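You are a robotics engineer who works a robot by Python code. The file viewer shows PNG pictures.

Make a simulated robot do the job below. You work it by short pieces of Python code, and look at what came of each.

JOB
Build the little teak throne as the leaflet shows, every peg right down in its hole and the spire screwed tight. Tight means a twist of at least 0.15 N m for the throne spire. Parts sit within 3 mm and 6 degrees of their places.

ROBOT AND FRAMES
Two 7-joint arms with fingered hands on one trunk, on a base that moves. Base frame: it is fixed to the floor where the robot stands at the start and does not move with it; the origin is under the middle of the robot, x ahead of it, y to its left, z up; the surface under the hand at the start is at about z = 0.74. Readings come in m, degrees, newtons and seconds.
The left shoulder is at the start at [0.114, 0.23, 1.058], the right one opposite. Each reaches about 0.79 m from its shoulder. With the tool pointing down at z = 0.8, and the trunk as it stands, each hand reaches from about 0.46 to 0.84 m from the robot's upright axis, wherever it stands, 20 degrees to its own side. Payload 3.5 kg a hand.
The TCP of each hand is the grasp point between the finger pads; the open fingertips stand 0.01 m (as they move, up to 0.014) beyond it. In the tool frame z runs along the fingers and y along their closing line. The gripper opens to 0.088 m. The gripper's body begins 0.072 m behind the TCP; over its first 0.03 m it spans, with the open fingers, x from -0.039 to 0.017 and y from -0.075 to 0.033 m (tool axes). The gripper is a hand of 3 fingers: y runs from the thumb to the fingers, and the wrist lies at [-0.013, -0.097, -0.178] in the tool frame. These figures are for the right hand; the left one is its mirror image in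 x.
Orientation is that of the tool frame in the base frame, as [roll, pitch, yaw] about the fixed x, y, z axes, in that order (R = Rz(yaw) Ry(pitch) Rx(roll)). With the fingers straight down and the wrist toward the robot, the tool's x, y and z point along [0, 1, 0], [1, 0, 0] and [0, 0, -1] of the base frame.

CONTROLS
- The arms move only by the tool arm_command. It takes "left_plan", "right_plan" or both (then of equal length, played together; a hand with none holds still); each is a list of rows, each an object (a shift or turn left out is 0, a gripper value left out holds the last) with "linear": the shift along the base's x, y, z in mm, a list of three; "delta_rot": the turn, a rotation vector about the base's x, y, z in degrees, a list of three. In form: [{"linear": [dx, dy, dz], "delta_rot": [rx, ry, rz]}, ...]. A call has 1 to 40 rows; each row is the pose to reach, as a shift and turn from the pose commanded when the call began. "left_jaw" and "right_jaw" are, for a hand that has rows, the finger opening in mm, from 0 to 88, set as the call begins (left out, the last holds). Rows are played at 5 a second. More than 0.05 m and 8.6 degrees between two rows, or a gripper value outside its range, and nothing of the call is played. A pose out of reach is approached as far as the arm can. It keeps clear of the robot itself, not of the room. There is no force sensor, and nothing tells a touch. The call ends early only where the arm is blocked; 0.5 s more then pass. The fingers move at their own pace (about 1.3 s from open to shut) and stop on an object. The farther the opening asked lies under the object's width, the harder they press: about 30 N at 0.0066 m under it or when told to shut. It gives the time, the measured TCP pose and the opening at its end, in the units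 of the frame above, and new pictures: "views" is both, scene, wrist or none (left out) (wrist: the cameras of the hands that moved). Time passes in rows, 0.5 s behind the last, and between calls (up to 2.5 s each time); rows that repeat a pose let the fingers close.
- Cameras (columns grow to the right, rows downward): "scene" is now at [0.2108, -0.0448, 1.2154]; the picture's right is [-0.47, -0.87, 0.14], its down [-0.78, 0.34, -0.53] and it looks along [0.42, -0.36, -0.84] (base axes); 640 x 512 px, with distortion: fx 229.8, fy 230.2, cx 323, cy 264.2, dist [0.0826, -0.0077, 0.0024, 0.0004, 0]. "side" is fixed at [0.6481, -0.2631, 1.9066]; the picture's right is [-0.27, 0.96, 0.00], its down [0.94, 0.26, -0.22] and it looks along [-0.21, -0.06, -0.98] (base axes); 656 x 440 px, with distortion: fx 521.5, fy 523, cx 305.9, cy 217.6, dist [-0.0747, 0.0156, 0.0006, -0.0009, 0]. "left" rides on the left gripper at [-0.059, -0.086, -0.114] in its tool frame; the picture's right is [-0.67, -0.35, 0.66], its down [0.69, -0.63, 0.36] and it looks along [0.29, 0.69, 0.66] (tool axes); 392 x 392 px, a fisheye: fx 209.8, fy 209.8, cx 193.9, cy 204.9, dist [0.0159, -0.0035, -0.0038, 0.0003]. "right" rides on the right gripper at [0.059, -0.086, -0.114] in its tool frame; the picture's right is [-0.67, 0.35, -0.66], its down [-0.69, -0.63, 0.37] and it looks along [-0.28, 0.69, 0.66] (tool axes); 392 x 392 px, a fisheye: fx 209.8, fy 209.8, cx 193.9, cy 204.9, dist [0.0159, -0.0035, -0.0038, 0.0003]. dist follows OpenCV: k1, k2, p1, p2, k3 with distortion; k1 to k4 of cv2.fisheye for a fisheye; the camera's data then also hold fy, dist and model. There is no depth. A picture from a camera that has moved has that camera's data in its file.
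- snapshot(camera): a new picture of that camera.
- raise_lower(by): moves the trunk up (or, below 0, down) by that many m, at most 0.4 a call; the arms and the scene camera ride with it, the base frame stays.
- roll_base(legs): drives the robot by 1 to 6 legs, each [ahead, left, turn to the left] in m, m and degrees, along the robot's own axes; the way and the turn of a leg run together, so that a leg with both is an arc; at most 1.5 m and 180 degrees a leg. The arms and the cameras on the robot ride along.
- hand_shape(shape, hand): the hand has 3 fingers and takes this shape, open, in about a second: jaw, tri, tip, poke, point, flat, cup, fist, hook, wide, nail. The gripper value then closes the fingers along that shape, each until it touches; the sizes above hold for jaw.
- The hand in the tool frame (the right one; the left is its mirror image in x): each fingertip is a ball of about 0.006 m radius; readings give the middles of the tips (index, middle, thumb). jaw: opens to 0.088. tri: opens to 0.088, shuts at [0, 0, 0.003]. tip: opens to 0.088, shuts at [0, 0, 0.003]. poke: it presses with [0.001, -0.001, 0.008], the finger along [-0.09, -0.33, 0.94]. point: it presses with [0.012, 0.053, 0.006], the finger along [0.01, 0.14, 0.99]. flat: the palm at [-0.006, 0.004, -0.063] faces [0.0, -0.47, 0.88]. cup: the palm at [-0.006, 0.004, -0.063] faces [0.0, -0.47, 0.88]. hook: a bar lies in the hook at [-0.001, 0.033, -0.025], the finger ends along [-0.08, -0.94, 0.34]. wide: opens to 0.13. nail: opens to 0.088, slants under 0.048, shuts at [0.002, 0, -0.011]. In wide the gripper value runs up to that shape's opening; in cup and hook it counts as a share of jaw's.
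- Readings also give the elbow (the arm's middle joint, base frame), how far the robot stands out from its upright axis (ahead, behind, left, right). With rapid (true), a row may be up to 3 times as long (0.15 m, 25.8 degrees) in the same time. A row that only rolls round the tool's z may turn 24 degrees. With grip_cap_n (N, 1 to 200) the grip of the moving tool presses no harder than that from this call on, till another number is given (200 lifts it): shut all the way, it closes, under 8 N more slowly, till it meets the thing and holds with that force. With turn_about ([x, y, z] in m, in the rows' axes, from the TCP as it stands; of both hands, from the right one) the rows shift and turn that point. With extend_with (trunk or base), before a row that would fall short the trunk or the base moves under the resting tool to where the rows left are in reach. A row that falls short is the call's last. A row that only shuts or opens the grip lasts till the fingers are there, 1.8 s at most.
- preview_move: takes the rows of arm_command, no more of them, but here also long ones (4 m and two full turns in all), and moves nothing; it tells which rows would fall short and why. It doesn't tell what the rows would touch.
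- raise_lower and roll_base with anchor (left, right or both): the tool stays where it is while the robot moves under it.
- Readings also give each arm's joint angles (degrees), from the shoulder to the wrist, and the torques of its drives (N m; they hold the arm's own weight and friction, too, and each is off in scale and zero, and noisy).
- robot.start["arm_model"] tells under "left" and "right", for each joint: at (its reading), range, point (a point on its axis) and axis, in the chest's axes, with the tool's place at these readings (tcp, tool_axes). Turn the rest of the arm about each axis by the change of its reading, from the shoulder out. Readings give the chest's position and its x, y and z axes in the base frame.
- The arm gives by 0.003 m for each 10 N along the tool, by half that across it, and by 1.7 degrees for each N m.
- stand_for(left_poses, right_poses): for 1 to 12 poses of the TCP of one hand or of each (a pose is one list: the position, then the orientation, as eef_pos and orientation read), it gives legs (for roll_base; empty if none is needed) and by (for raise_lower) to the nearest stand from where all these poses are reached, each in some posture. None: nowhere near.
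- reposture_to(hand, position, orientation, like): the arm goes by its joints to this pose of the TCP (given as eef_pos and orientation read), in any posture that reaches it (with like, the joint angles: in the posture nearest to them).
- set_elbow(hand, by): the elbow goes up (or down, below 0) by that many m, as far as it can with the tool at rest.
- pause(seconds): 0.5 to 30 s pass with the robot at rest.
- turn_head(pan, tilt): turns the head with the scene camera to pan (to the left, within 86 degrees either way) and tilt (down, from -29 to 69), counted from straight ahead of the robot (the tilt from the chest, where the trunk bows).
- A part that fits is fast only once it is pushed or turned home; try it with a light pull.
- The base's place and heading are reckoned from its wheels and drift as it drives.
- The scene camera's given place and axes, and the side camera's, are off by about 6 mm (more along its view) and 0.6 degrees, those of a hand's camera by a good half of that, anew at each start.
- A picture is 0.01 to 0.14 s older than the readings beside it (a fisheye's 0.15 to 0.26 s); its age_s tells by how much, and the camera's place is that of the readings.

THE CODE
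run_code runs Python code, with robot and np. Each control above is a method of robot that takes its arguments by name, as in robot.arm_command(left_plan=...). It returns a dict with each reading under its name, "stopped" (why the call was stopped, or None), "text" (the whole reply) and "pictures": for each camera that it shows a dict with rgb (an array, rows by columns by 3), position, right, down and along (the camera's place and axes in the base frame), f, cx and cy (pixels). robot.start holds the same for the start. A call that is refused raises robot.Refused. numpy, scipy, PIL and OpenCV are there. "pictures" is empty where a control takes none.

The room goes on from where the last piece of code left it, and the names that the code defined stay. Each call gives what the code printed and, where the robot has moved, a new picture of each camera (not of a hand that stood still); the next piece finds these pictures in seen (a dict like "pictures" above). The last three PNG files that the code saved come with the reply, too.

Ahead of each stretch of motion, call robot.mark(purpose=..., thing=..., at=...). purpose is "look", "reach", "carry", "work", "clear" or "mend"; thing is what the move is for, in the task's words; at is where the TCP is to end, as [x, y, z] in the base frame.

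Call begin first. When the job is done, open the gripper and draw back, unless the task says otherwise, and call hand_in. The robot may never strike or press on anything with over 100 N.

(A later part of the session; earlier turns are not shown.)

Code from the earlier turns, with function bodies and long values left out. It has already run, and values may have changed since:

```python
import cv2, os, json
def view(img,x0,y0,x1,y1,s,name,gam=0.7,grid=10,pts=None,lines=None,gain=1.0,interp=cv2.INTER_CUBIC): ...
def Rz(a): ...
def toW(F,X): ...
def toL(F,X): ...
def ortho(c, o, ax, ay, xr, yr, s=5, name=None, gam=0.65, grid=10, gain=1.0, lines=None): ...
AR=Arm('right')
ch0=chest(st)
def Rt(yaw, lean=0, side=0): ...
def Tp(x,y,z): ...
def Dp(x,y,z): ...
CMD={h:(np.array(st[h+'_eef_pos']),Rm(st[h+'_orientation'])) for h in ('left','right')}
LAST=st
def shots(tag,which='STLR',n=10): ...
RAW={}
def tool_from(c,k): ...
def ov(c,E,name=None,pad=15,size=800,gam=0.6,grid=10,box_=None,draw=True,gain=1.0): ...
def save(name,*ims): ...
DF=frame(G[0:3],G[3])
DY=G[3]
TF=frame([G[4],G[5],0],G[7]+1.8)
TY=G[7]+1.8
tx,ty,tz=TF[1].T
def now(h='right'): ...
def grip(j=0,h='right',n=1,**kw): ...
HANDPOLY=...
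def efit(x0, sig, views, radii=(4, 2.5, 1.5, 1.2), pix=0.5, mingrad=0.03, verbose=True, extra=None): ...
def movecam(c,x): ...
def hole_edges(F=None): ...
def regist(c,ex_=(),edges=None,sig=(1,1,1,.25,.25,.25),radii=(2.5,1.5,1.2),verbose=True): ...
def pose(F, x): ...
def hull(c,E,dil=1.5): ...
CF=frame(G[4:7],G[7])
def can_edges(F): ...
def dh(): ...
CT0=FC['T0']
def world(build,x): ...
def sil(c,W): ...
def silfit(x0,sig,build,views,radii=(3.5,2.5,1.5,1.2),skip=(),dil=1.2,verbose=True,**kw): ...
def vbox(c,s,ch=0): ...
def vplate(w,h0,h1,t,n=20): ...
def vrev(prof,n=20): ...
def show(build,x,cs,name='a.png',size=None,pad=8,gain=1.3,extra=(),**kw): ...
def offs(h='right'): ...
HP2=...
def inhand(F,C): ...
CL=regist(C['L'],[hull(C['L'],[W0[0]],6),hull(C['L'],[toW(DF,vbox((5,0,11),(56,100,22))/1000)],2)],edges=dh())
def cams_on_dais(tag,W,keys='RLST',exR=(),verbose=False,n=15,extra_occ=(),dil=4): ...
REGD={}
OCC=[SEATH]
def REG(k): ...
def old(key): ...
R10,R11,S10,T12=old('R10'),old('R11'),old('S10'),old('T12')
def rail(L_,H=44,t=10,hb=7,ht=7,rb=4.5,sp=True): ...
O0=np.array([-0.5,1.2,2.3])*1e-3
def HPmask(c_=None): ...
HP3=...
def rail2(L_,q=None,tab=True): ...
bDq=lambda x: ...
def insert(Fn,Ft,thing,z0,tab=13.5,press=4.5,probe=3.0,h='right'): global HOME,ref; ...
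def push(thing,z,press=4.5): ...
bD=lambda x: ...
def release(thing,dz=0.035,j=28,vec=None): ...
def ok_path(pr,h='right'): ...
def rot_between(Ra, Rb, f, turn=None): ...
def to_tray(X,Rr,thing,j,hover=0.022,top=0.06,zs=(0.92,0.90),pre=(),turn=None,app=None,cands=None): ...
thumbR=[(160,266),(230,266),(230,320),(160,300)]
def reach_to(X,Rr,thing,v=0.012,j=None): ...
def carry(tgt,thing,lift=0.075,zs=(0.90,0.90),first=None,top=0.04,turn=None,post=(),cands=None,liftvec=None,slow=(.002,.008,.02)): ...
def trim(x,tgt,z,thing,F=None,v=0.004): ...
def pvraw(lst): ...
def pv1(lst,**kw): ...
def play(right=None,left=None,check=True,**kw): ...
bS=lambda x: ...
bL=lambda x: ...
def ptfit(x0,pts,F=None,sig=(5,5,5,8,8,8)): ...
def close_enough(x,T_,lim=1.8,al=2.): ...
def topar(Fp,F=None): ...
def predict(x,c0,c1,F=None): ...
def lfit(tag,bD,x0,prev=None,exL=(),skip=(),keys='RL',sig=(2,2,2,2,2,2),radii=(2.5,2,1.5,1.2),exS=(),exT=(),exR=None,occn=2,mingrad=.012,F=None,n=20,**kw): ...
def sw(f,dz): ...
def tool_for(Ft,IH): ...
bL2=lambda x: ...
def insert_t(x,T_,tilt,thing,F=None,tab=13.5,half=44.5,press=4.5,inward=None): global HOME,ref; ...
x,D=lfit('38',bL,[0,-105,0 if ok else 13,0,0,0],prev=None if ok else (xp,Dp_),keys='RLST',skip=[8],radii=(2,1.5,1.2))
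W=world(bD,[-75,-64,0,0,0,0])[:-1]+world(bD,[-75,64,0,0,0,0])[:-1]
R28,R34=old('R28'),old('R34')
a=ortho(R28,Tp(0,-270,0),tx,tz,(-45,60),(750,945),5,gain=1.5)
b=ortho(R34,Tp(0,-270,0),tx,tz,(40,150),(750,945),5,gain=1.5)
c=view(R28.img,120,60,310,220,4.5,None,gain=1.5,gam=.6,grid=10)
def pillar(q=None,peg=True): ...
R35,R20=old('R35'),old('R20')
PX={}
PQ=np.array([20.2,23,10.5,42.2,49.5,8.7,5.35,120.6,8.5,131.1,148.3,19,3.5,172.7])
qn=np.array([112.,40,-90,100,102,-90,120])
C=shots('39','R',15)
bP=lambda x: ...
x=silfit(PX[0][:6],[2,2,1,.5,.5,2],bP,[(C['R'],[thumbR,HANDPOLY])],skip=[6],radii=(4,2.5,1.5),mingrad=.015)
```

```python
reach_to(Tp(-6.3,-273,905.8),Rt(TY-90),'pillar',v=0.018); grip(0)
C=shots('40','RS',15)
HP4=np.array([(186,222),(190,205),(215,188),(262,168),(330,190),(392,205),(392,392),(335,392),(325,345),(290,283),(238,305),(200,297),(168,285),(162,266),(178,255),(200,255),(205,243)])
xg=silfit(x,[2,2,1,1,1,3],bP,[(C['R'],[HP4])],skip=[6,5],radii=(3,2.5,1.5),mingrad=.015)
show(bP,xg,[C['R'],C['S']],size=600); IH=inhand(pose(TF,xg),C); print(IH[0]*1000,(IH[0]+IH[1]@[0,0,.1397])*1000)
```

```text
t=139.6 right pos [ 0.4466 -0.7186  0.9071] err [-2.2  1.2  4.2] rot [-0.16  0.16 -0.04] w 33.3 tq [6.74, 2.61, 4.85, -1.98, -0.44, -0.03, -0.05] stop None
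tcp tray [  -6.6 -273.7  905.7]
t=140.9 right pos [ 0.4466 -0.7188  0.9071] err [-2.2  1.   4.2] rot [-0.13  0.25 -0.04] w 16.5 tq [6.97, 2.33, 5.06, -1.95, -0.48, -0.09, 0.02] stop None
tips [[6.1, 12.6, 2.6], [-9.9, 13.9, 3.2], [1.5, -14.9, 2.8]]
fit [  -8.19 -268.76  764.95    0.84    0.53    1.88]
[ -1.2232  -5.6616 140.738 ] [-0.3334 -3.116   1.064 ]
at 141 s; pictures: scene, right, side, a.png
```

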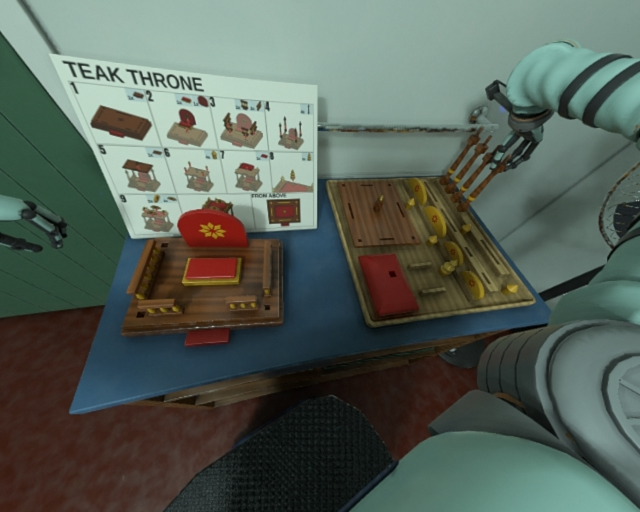

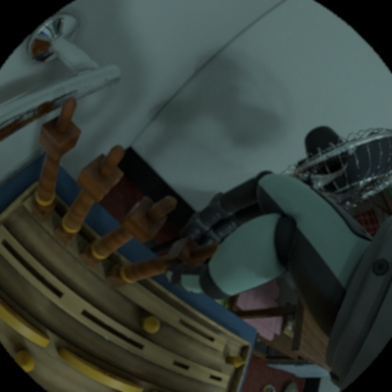

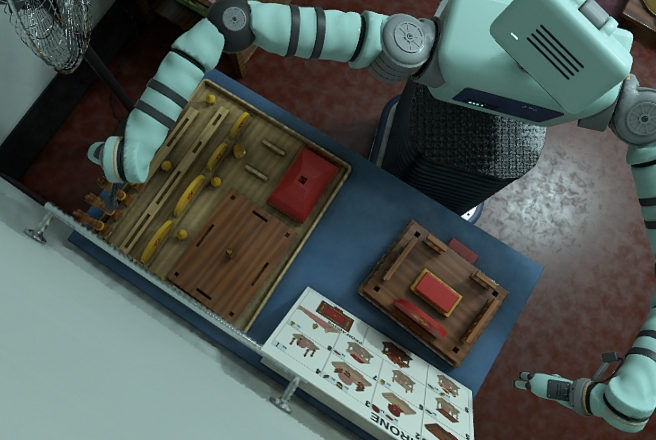

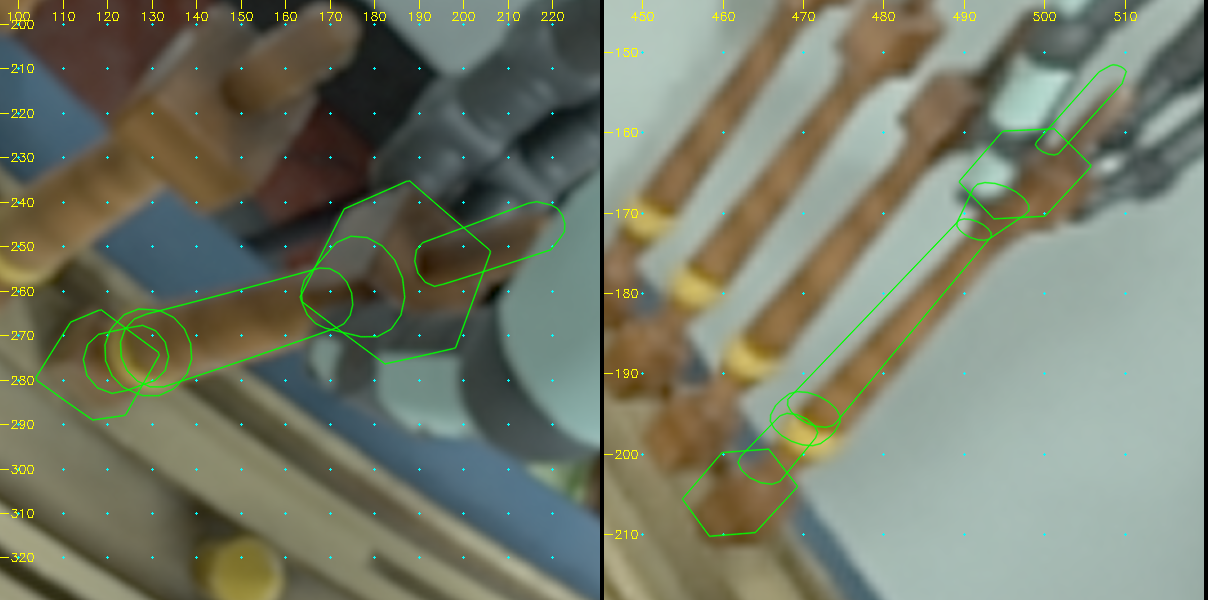

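```python
tgt=(Dp(75+2,105+1,143+22)-O0,Rt(DY))
carry(tgt,'pillar',zs=(0.995,1.005),lift=0.08,top=0.058,post=[(Dp(5,75,224),Rt(DY-3))],cands=[((.44,-.52),(.48,-.22),.2,.7),((.44,-.52),(.48,-.22),.35,.85)])
bPD=lambda x:(pose(DF,x),pillar())
def pocc(x): return [toW(pose(DF,x),vbox((0,0,80),(22,22,186))/1000)]
def pfit(tag,x0,prev=None,keys='RLS',radii=(4,3,2,1.5),sig=(4,4,2,2,2,4),skip=(6,),exs=None,b=None):
    D=cams_on_dais(tag,pocc(x0),keys=keys,dil=4,n=20)
    if prev is not None: x0=predict(prev[0][:6],prev[1]['R'],D['R']); print('pred',x0.round(2))
    p,Rr=tool_from(RAW['R'+tag],'R'); tp=np.array(LAST['right_fingertips'])
    fing=[p+np.vstack([t_+vrev([(.0075,.007),(.009,-.01)],8),t_+vrev([(.012,-.04)],8)+[0,np.sign(t_[1])*.018,0]])@Rr.T for t_ in tp]
    vs=[]
    for k in keys:
        c=D[k]; d0=np.linalg.norm(pose(DF,x0)[0][:2]-c.p[:2])
        front=[w_ for w_ in OCC if np.linalg.norm(w_[:,:2]-c.p[:2],axis=1).min()<d0-0.012]
        vs.append((c,[hull(c,[f_],1.) for f_ in fing+front]+([HP4] if k=='R' else [])+list((exs or {}).get(k,[]))))
    x=silfit(x0,sig,b or bPD,vs,radii=radii,mingrad=.012,skip=skip); return x,D
x,D=pfit('41',[75,105,22,0,0,0],radii=(7,4,3,2,1.5))
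show(bPD,x,[D['R'],D['L']],extra=dh()[:4],pad=10); show(bPD,x,[D['S']],'b.png',extra=dh()[:4],size=500)
```

```text
t=147.6 right pos [0.6103 0.0554 0.9437] err [-0.8 -0.4  0.5] rot [-0.28  0.12  0.02] w 14.1 tq [14.97, 5.3, 5.39, -1.98, -0.41, -0.16, -0.01] stop None
28 [122.9, 23.5, -83.7, 72.8, 108.2, -111.9, 134.1] [[4.9, 13.5, 3.5], [-10.9, 12.5, 3.2], [1.1, -14.5, 2.1]]
fit [ 71.55 100.14  19.83  -0.88   1.93   4.27]
at 148 s; pictures: scene, right, side, a.png, b.png
```

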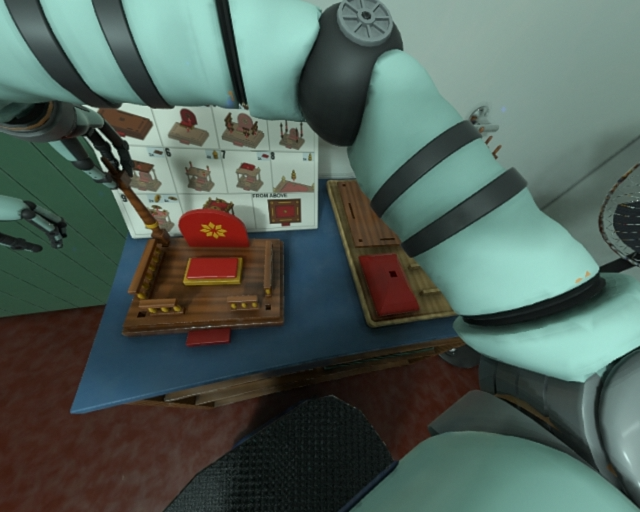

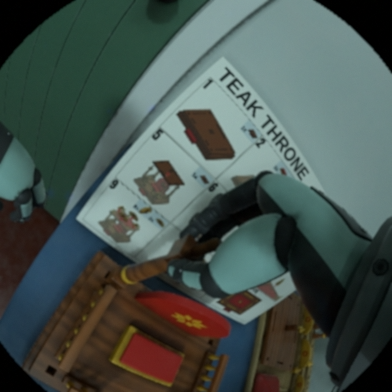

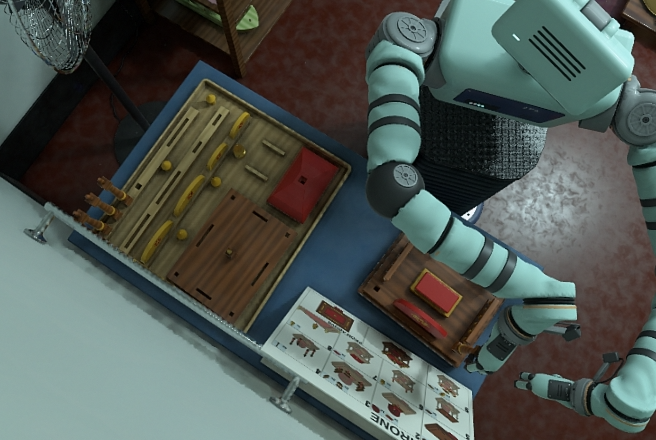

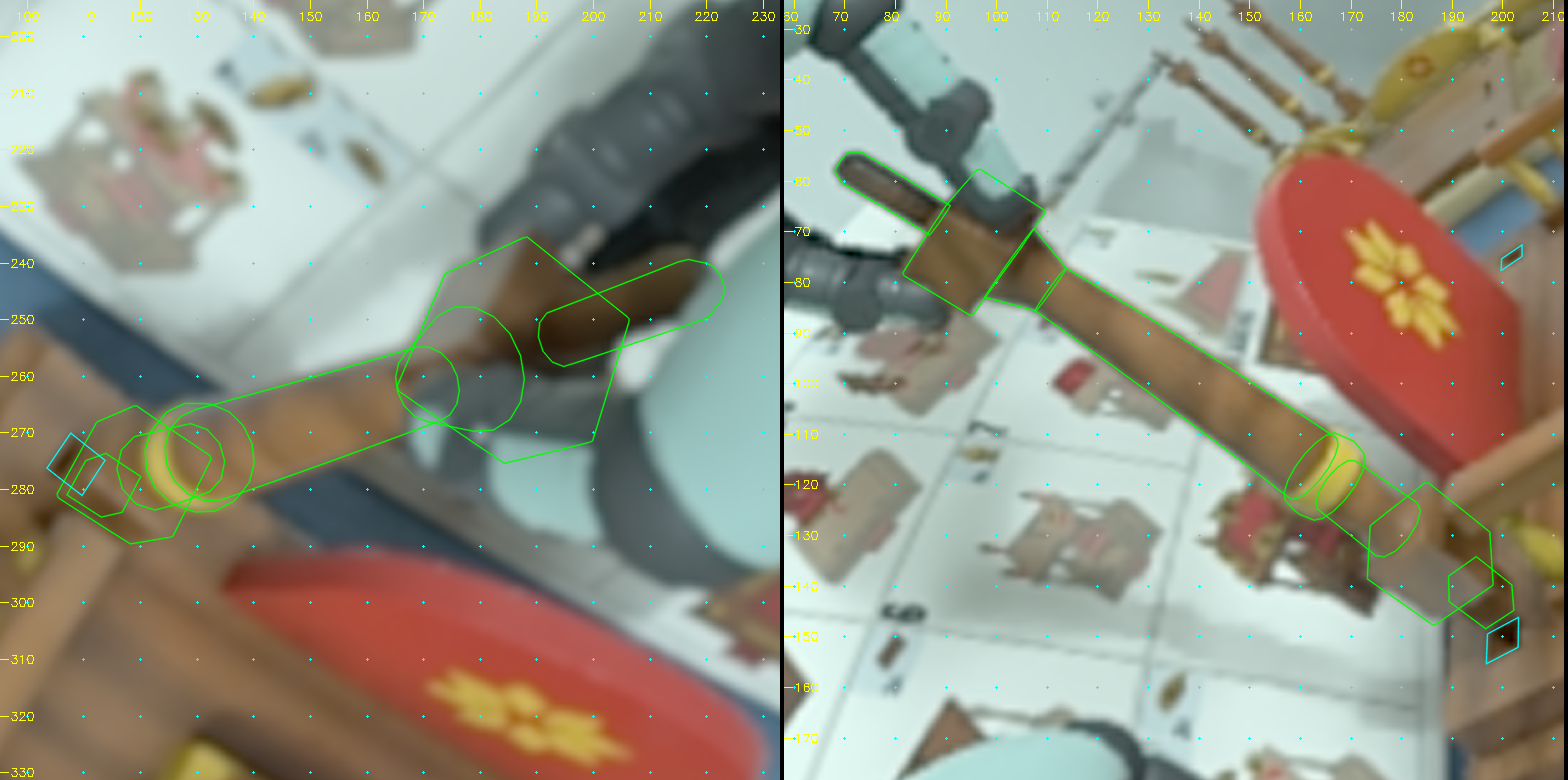

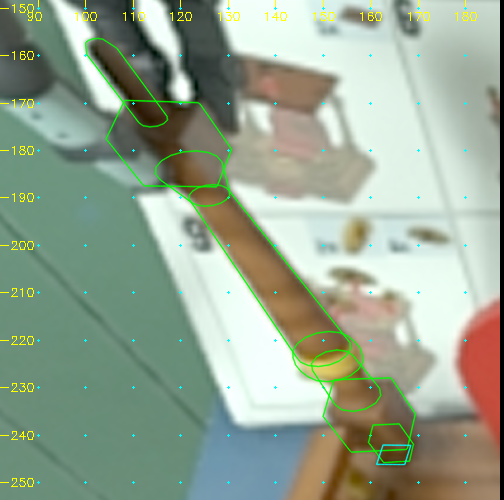

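```python
# landmarks: fit placed parts once in well registered views
Sreg=regist(old('S28'),[hull(old('S28'),[w_],3) for w_ in OCC[:4]],edges=dh()+can_edges(CF),verbose=False)
bK=lambda x:(pose(DF,x),[vplate(120,53.8,104.4,9.6)@Rz(90).T])
vK=[(REGD['R25'][1],[HP3]),(REGD['R26'][1],[HP3]),(REGD['L25'][1],[]),(Sreg,[])]
XK=silfit([75,0,0,0,0,0],[1,1,1,.5,2,.5],bK,vK,radii=(2.5,1.5,1.2))
bC=lambda x:(pose(DF,x),[vbox((0,0,x[8]/2),(x[6],x[7],x[8]),1.2),vbox((0,0,x[8]+x[11]/2-1),(x[9],x[10],x[11]+2),2.)])
vC=[(REGD['R25'][1],[HP3]),(REGD['R26'][1],[HP3]),(REGD['R30'][1],[HP3]),(REGD['L25'][1],[]),(REGD['R36'][1],[HP3]),(Sreg,[])]
XC=silfit([5,0,0,0,0,0,56,100,14,43,87,8],[1,1,.3,.1,.1,1,1,1,1,1,1,1],bC,vC,radii=(2.5,1.5,1.2))
WK=world(bK,XK); WC=world(bC,XC)
bO=lambda x:(pose(DF,[0,0,0,0,0,0]),[vbox((x[0],x[1],-x[4]/2),(x[2],x[3],x[4]),.8),vbox((x[0],x[1],-x[4]-x[7]/2),(x[5],x[6],x[7]),.8)])
vO=[(c,[HP3] if c.fish and i!=3 else []) for i,(c,_) in enumerate(vC)]; vO=[(c,e+[hull(c,[w_],3) for w_ in OCC+[toW(DF,vbox((-115,0,-28),(40,76,22))/1000)]]) for c,e in vO]
XO=silfit([0,0,190,250,18,206,266,20],[.5,.5,1,1,2,4,4,2],bO,vO,radii=(3,2,1.5,1.2)); WO=world(bO,XO)
c=D['R']; save('a.png',ov(c,sil(c,WK+WC+WO)+[(e,(0,255,255)) for e in dh()[:4]],box_=(10,230,250,392),size=1000,gain=1.4,grid=20),ov(Sreg,sil(Sreg,WK+WC+WO),size=560,pad=5,grid=0))
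```

```text
fit [75.83 -0.03 -1.35  0.36 -0.2  -0.09]
fit [ 5.26 -0.05 -0.15  0.02 -0.01 -0.39 55.59 99.84 15.05 43.83 86.49  8.57]
fit [  0.13  -0.38 190.75 254.59  16.53 203.   268.61  22.6 ]
at 148 s; pictures: a.png
```

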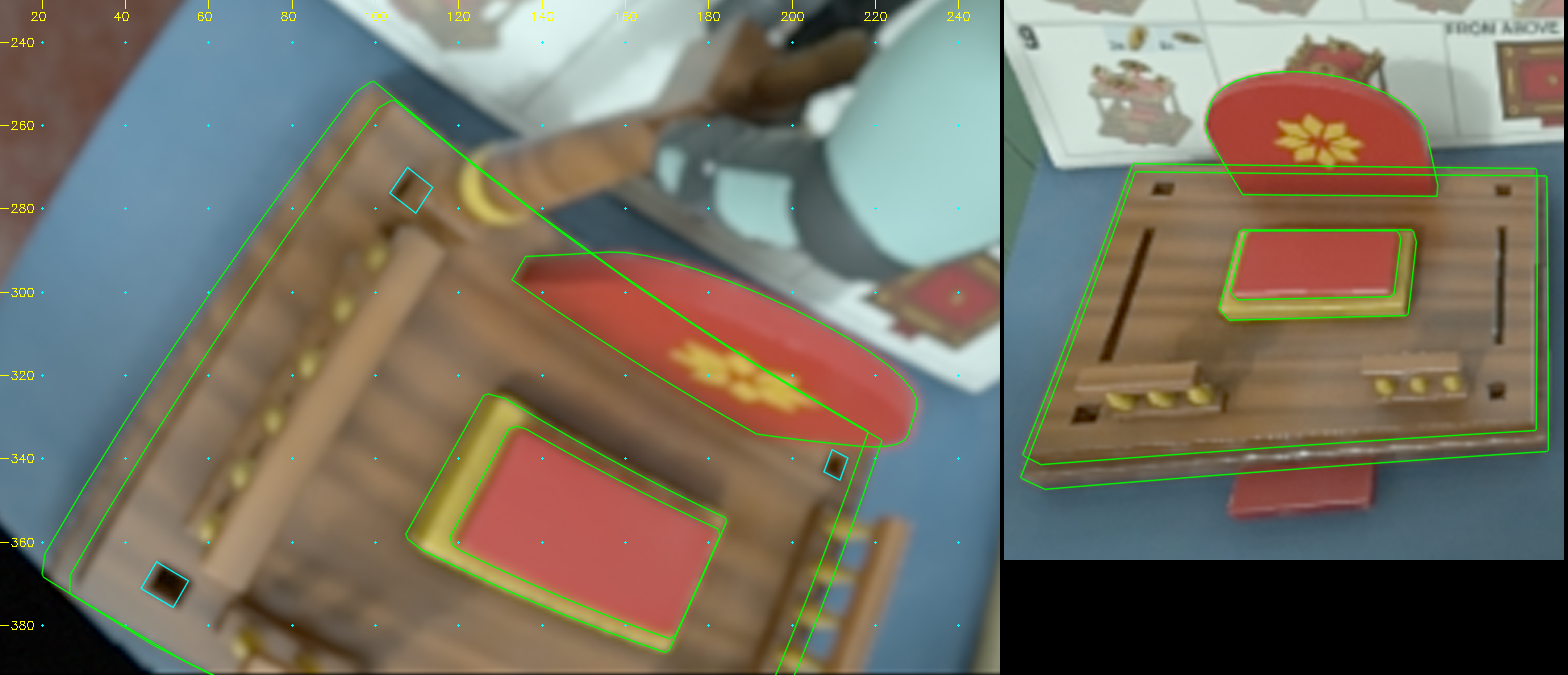

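```python
def regist2(c,groups,sig=(1,1,1,.2,.2,.2),radii=(2.5,1.5,1.2),verbose=False):
    x=efit(np.zeros(6),sig,[((lambda x,E=E:(movecam(c,x),E)),ex_) for E,ex_ in groups],radii=radii,verbose=verbose); return movecam(c,x)
HOLES=[0,1,2,3]; TRAYCAN=True
def cams_on_dais(tag,W,keys='RLST',exR=(),verbose=False,n=15,extra_occ=(),dil=4):
    C=shots(tag,keys,n); out={}
    for k in keys:
        c=C[k]
        if k=='T': cc=CT0.copy(); cc.img=c.img
        else:
            base=[hull(c,[w_],dil) for w_ in list(W)+list(extra_occ)]+([HP2,HANDPOLY]+list(exR) if k=='R' else [])
            hs=[hull(c,[w_],1.5) for w_ in OCC]
            g=[([dh()[i] for i in HOLES],base+hs),(sil(c,WK),base+hs[:1]+hs[2:]),(sil(c,WC[1:]),base+hs[1:])]
            if k=='S' and TRAYCAN: g.append((can_edges(CF),[]))
            cc=regist2(c,g,verbose=verbose)
        out[k]=cc; REGD[k+tag]=(c.nom,cc)
    return out
T_=np.array([75,105,0,0,0,0.]); xp,Dp_=x.copy(),D
trim(x,T_,17,'pillar',v=0.005)
x,D=pfit('42',T_+[0,0,17,0,0,0],prev=(xp,Dp_),keys='RLST',radii=(2.5,1.5,1.2))
def pshow(x,D,keys='RL',name='a.png',size=520,h=28):
    ims=[]
    for k in keys:
        c=D[k]; m=c.proj(toW(pose(DF,x),[0,0,.008]))[0]; hh=h*(1 if k=='L' else .75)
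        ims.append(ov(c,sil(c,world(bPD,x))+[(e,(0,255,255)) for e in dh()[:4]],box_=(m[0]-hh,m[1]-hh,m[0]+hh,m[1]+hh),size=size,gain=1.5))
    save(name,*ims)
pshow(x,D,'RLS')
```

```text
t=148.9 right pos [0.6111 0.0601 0.9417] err [0.1 1.7 1.1] rot [-0.41 -0.02 -0.23] w 14.1 tq [15.27, 5.12, 5.11, -2.19, -0.51, -0.18, 0.02] stop None
pred [ 75.58 105.71  17.34  -0.05  -0.31  -0.09]
fit [ 74.57 105.09  17.27  -0.37   0.2   -1.28]
at 149 s; pictures: scene, right, side, a.png
```

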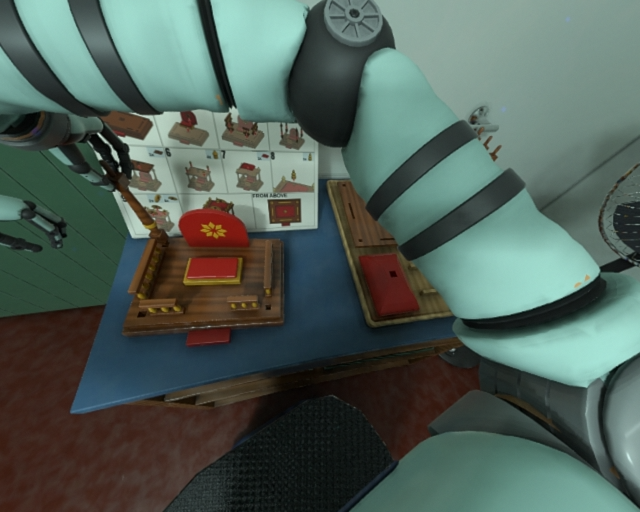

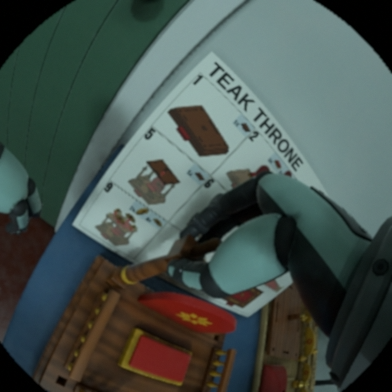

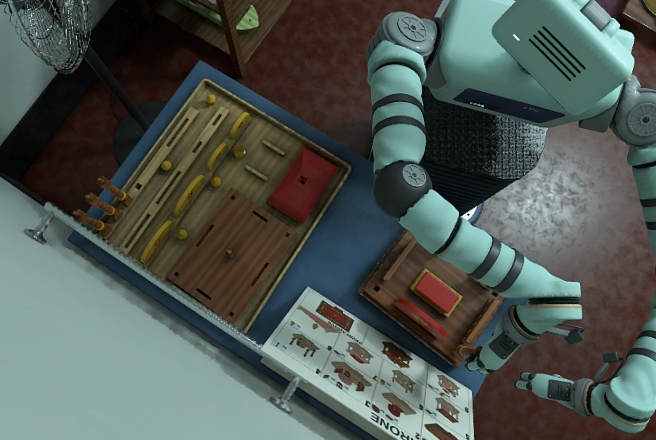

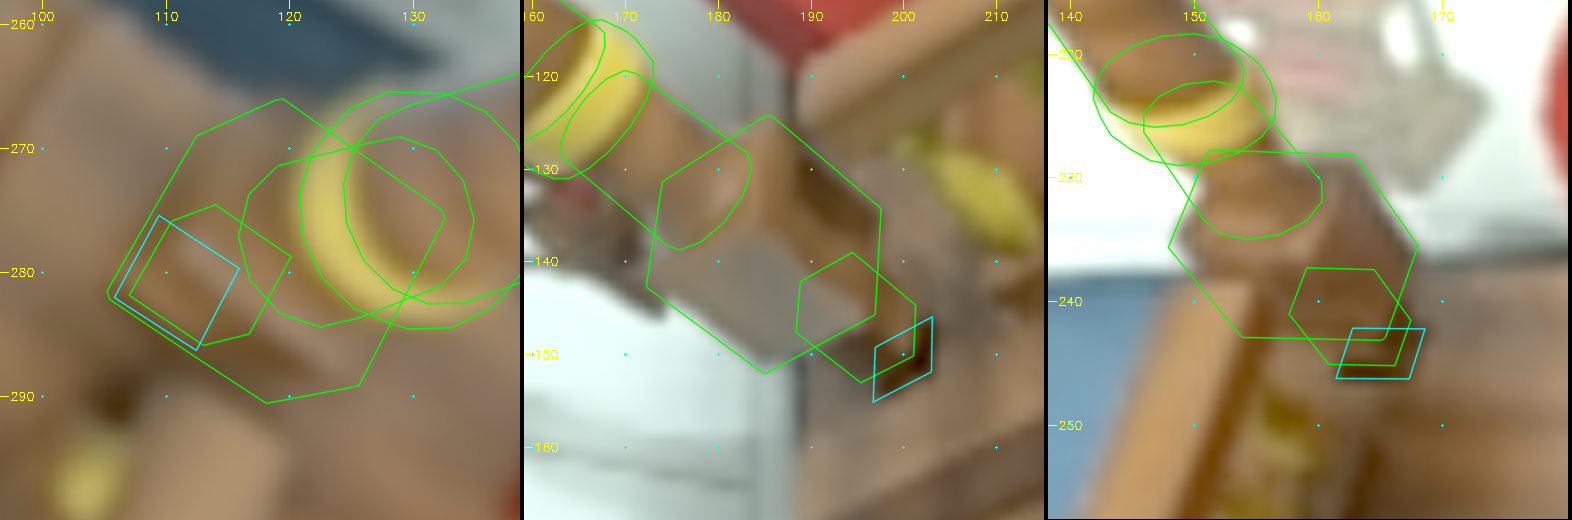

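```python
x=np.array([74.8,105.2,17.3,-.25,0,-.8]); xp,Dp_=x.copy(),D
ok=insert(pose(DF,x),pose(DF,T_),'pillar',x[2],probe=2.5,press=4)
x,D=pfit('43',T_+[0,0,0 if ok else 13,0,0,0],prev=(xp,Dp_),keys='RLST',radii=(2.5,1.5,1.2),skip=(6,7))
pshow(x,D,'RLS')
```

```text
t=150.0 right pos [0.6099 0.0579 0.9361] err [-0.9  0.3  1.8] rot [-0.05 -0.11 -0.03] w 14.2 tq [14.81, 5.2, 5.22, -2.19, -0.52, -0.15, -0.01] stop None
probe F [ 0.38 -0.13 -0.3   0.06  0.03  0.08] dz 0.7
t=151.2 right pos [0.6101 0.0584 0.9238] err [-0.7  0.8  4.5] rot [ 0.08 -0.29 -0.13] w 14.0 tq [11.8, 4.18, 4.12, -1.37, 0.06, 0.29, -0.09] stop None
press F [ 0.09 -0.45 -5.95  0.24 -0.02  0.25]
pred [ 75.28 106.89   1.06   0.34  -0.15   0.05]
fit [ 74.49 105.28   0.13  -0.13   0.43  -0.43]
at 151 s; pictures: scene, right, side, a.png
```

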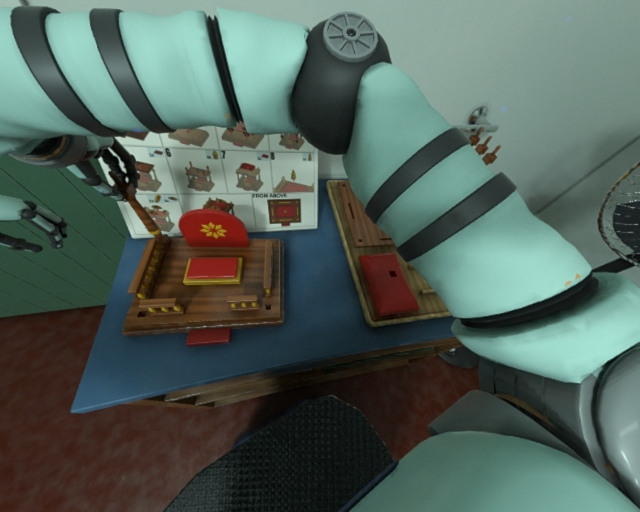

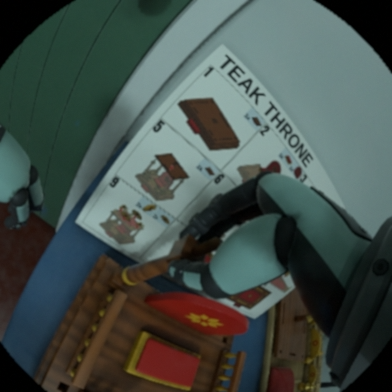

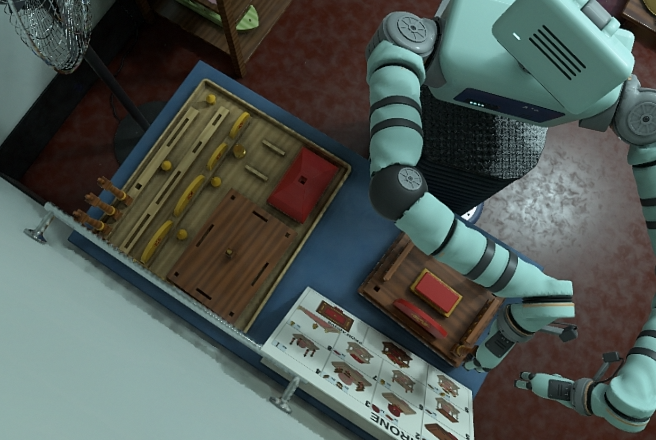

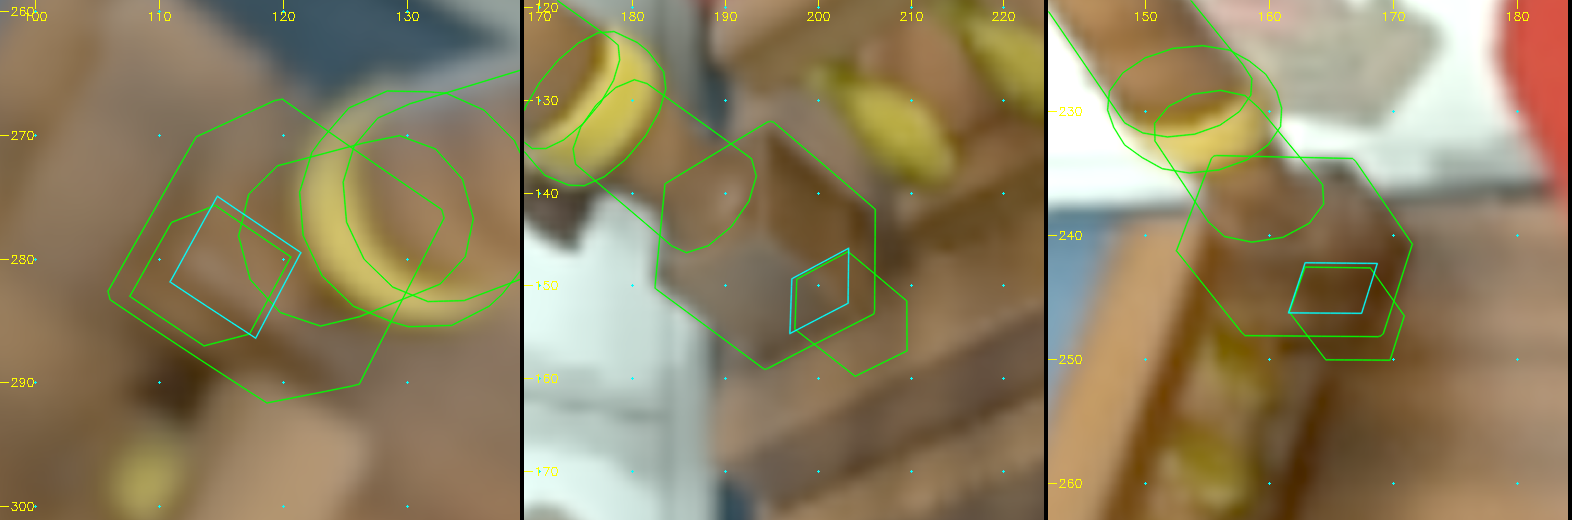

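```python
release('pillar',0.052,j=34)
def add_pillar(xx,yy,i):
    OCC.append(toW(DF,vbox((xx,yy,86),(21,21,173))/1000)); HOLES.remove(i)
add_pillar(75,105,3)
r=to_tray(Tp(33,-273.3,905.4),Rt(TY-90),'pillar',34,hover=0.045,top=0.075,zs=(0.995,0.995),cands=[((.52,-.25),(.48,-.52),.3,.8),((.52,-.25),(.48,-.52),.2,.7)])
C=shots('44','R',15)
def cap_at(x): return toL(TF,toW(pose(TF,x),[0,0,.1397]))*1000
x=silfit(PX[1][:6],[2,2,.5,.5,.5,2],bP,[(C['R'],[thumbR,HANDPOLY])],skip=[6],radii=(4,2.5,1.5),mingrad=.015)
show(bP,x,[C['R']],size=450); print(cap_at(x),toL(TF,now()[0])*1000,offs()*1000)
```

```text
t=153.7 right pos [0.6095 0.0579 0.976 ] err [-1.3  0.3  4.7] rot [ 0.04 -0.15  0.07] w 33.0 tq [14.04, 5.86, 4.76, -2.03, -0.55, -0.02, 0.02] stop None
t=159.5 right pos [ 0.4855 -0.7311  0.9502] err [-0.8 -0.1  2.1] rot [-0.04  0.22  0.06] w 33.5 tq [8.69, 1.78, 3.87, -2.29, -0.41, -0.05, -0.02] stop None
23 [108.5, 92.7, -102.1, 49.0, 107.9, -104.3, 118.4]
fit [  31.42 -267.85  763.23    0.93   -0.12   -0.62]
[  31.1104 -270.122   902.911 ] [  32.7264 -274.1747  949.3542] [-0.9206  0.1951  1.6771]
at 160 s; pictures: scene, right, side, a.png
```

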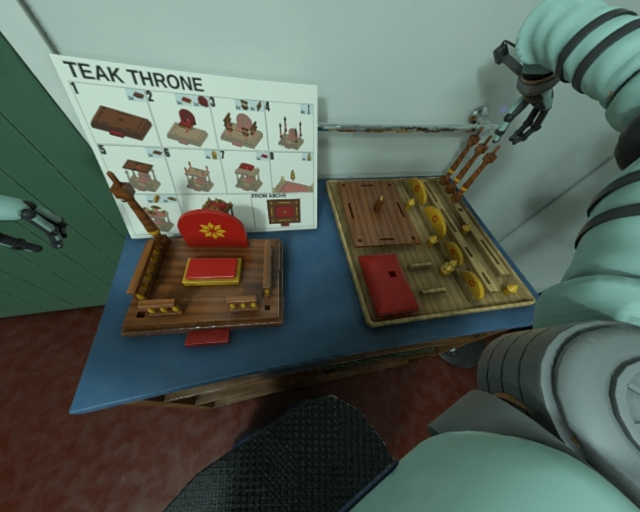

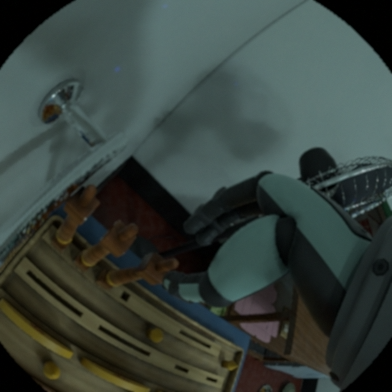

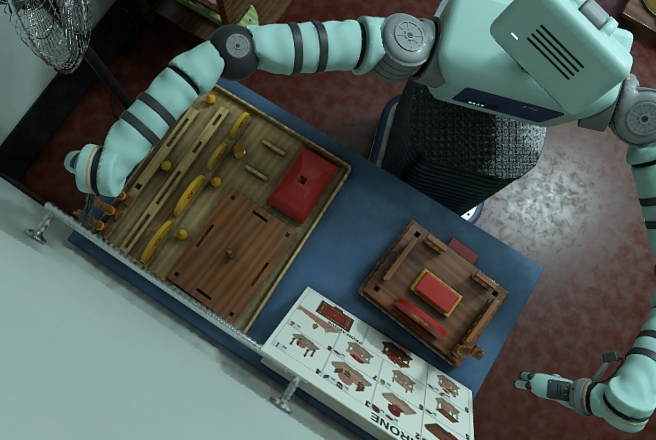

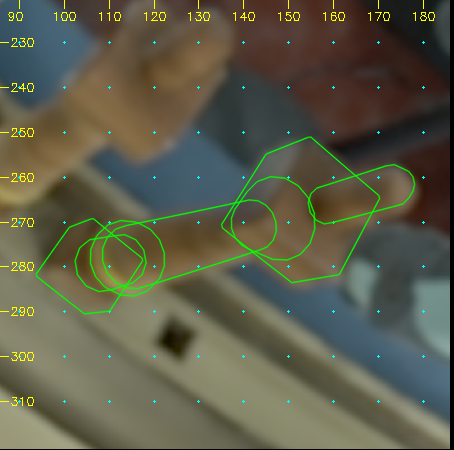

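```python
reach_to(Tp(33,-272,905.6),Rt(TY-90),'pillar',v=0.018); grip(0)
tgt=(Dp(-75+4,105+3,143+22)-O0,Rt(DY))
carry(tgt,'pillar',zs=(0.995,1.005),lift=0.08,top=0.058,post=[(Dp(-45,50,224),Rt(DY+1))],cands=[((.47,-.52),(.48,-.22),.25,.75),((.47,-.52),(.48,-.22),.35,.85)])
T_=np.array([-75,105,0,0,0,0.])
x,D=pfit('45',T_+[0,0,21,0,0,0],radii=(7,4,3,2,1.5),keys='RLS')
show(bPD,x,[D['R'],D['L'],D['S']],extra=dh()[:4],pad=10)
```

```text
t=161.0 right pos [ 0.4876 -0.7296  0.9057] err [ 0.7 -0.3  2.1] rot [-0.04  0.22  0.06] w 33.5 tq [9.12, 3.43, 4.13, -2.26, -0.43, -0.07, -0.03] stop None
tcp tray [  33.6 -271.7  905.1]
t=162.6 right pos [ 0.4877 -0.7292  0.9054] err [0.8 0.1 1.8] rot [-0.04  0.22  0.06] w 13.9 tq [9.25, 3.29, 4.08, -2.24, -0.43, -0.06, 0.02] stop None
tips [[5.2, 11.0, 3.5], [-10.5, 12.3, 2.1], [0.7, -16.1, 1.8]]
t=169.2 right pos [0.4738 0.1159 0.9455] err [-1.7  0.6  2.3] rot [-0.17 -0.15  0.12] w 13.7 tq [11.62, 6.87, 4.95, -2.68, -0.45, -0.23, -0.03] stop None
28 [137.1, 17.4, -90.3, 89.6, 124.4, -112.7, 158.2] [[4.9, 11.2, 4.2], [-8.8, 12.3, 2.7], [1.0, -14.9, 1.7]]
fit [-75.72 107.43  21.63   0.9   -0.17  -3.3 ]
at 169 s; pictures: scene, right, side, a.png
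```

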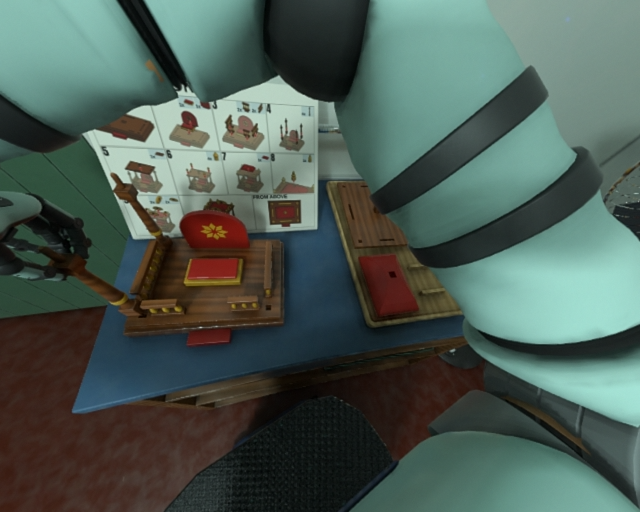

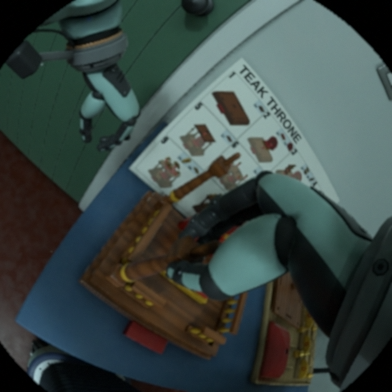

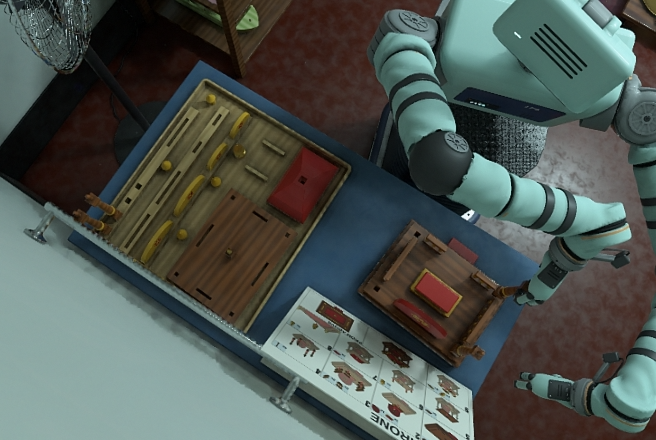

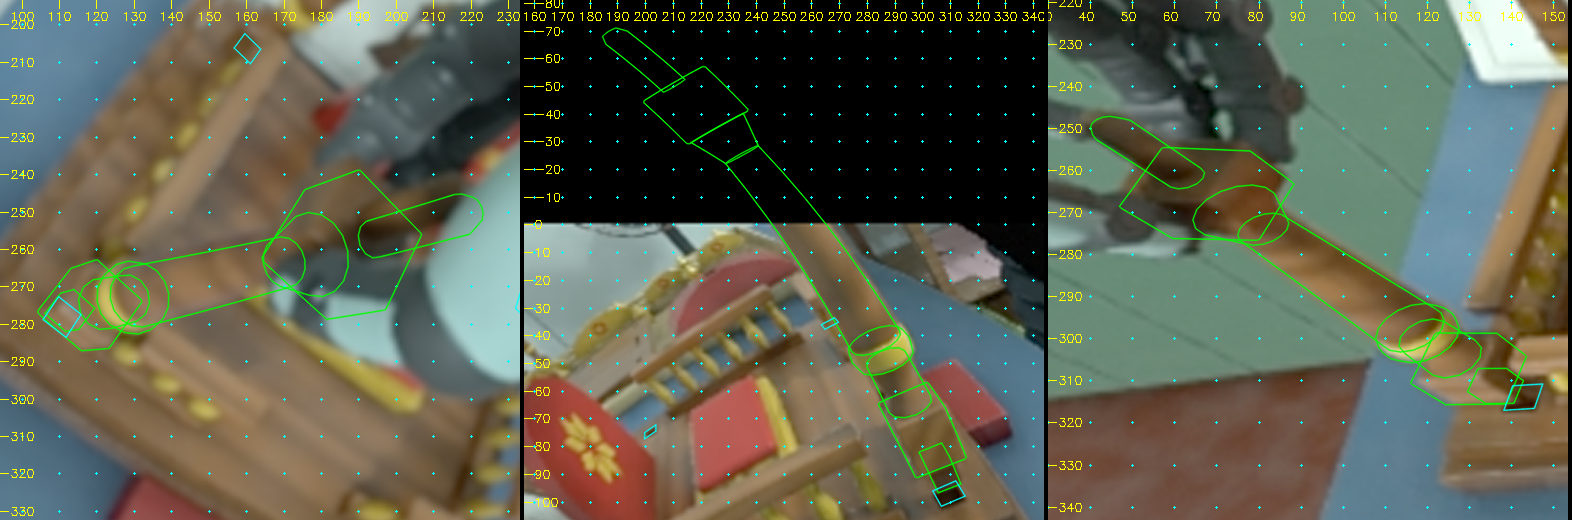

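```python
xp,Dp_=x.copy(),D
trim(x,T_,17,'pillar',v=0.005)
x,D=pfit('46',T_+[0,0,17,0,0,0],prev=(xp,Dp_),keys='RLST',radii=(2.5,1.5,1.2))
pshow(x,D,'RLS')
x2=silfit(x,[2,2,2,1,1,3],bPD,[(D['L'],[]),(D['S'],[[(0,200),(90,200),(90,280),(0,280)]])],radii=(2,1.5,1.2),mingrad=.012,skip=(6,))
```

```text
t=170.2 right pos [0.4741 0.1154 0.9421] err [-2.5  0.4  3.6] rot [-0.16 -0.15 -0.08] w 13.4 tq [11.85, 6.97, 5.23, -2.38, -0.48, -0.17, -0.02] stop None
pred [-71.88 104.89  16.86   0.04  -0.16  -0.15]
fit [-72.95 106.25  18.86   0.18  -0.18  -1.19]
fit [-73.39 104.97  17.71  -0.46   0.05  -0.43]
at 170 s; pictures: scene, right, side, a.png
```

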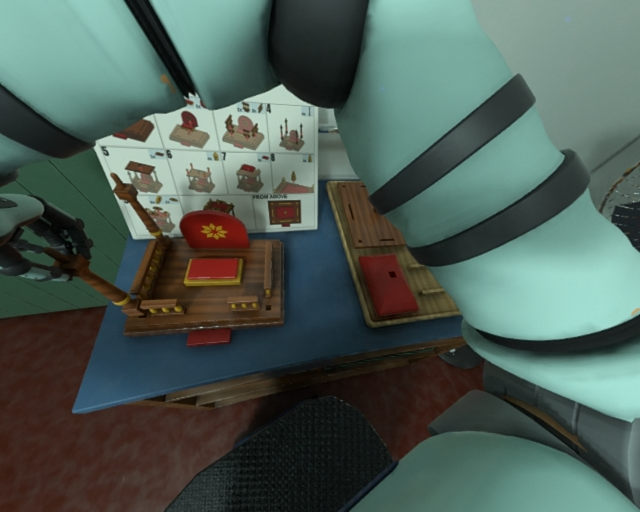

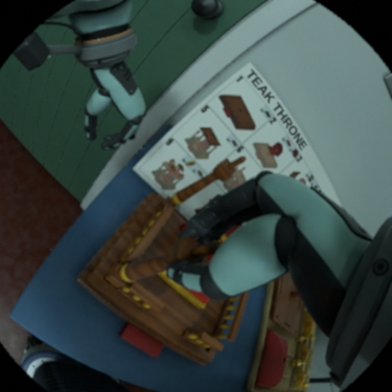

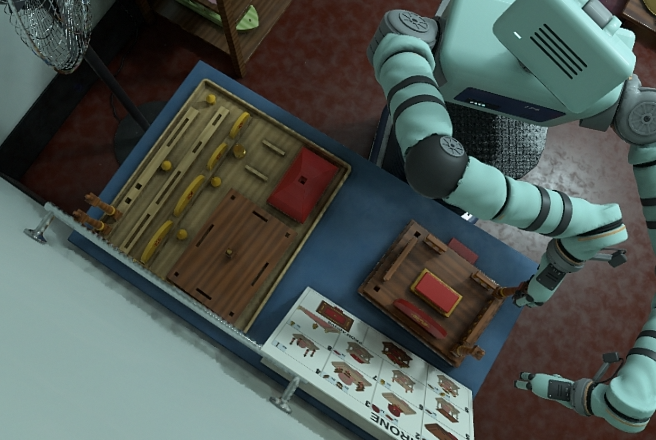

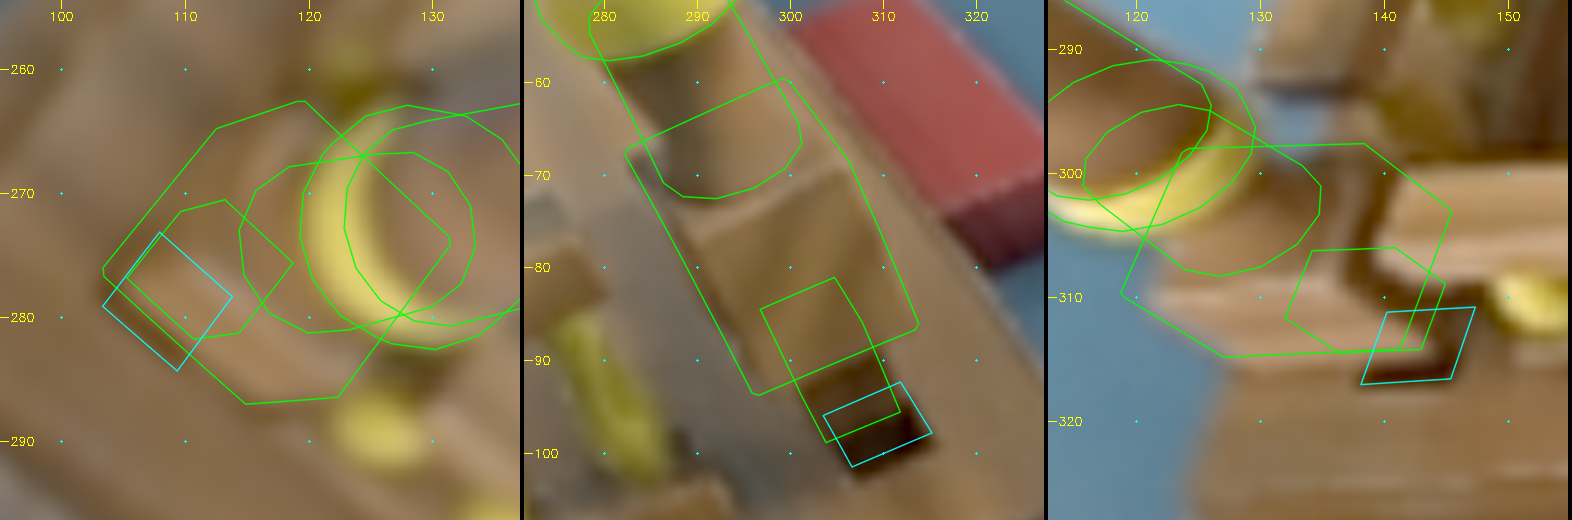

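```python
def shift(a,b,bx):
    x0,y0,x1,y1=bx; A=cv2.GaussianBlur(a.astype(np.float32).mean(2),(0,0),.8)[y0:y1,x0:x1].copy(); B=cv2.GaussianBlur(b.astype(np.float32).mean(2),(0,0),.8)
    W=np.array([[1,0,x0],[0,1,y0]],np.float32)
    try: cc,W=cv2.findTransformECC(A,B,W,cv2.MOTION_TRANSLATION,(3,60,1e-6),None,1)
    except Exception as e: return np.array([np.nan,np.nan]),0
    return W[:,2]-[x0,y0],cc
LP=[(318,95,355,140),(300,45,338,72),(185,160,230,195),(20,130,70,200),(90,110,140,160),(240,140,300,175)]
for tag in ('1','10','25','38','42','46'): print(tag,[ (shift(RAW['L4'].img,RAW['L'+tag].img,b)[0].round(2).tolist()) for b in LP[:4]])
Lref=regist(old('L1'),[],edges=hole_edges()); 
for nm,c in (('Lref',Lref),('CL',CL),('now',D['L']),('42',REGD['L42'][1])): print(nm,c.proj([Dp(-75,105,0),Dp(75,105,0),Dp(75,-105,0)]).round(2).tolist())
```

```text
1 [[1.41, 0.19], [1.08, -0.29], [0.18, 0.35], [-0.84, 0.41]]
10 [[0.69, 1.1], [0.85, 0.55], [0.2, 0.92], [-0.3, 0.8]]
25 [[0.01, -0.08], [-0.15, -0.21], [0.03, -0.01], [-0.08, -0.03]]
38 [[0.11, 0.5], [-0.05, 0.33], [0.13, 0.33], [-0.04, 0.42]]
42 [[-0.3, -0.38], [-0.11, -0.18], [-0.16, -0.54], [-0.06, -0.14]]
46 [[-0.26, -0.17], [-0.56, -0.72], [-0.25, -0.18], [-0.03, -0.09]]
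fit [ 0.21  0.28  0.44 -0.07  0.09 -0.08] 
 sd [0.55 0.33 0.54 0.08 0.1  0.08] [(275, 0.22)]
Lref [[310.97, 98.41], [200.57, 150.9], [201.8, 74.74]]
CL [[309.71, 98.51], [200.27, 150.9], [201.71, 75.26]]
now [[309.29, 96.79], [200.19, 149.66], [201.63, 74.66]]
42 [[309.6, 98.26], [199.87, 150.49], [201.71, 74.92]]
at 170 s; pictures: none, as the robot has not moved
```

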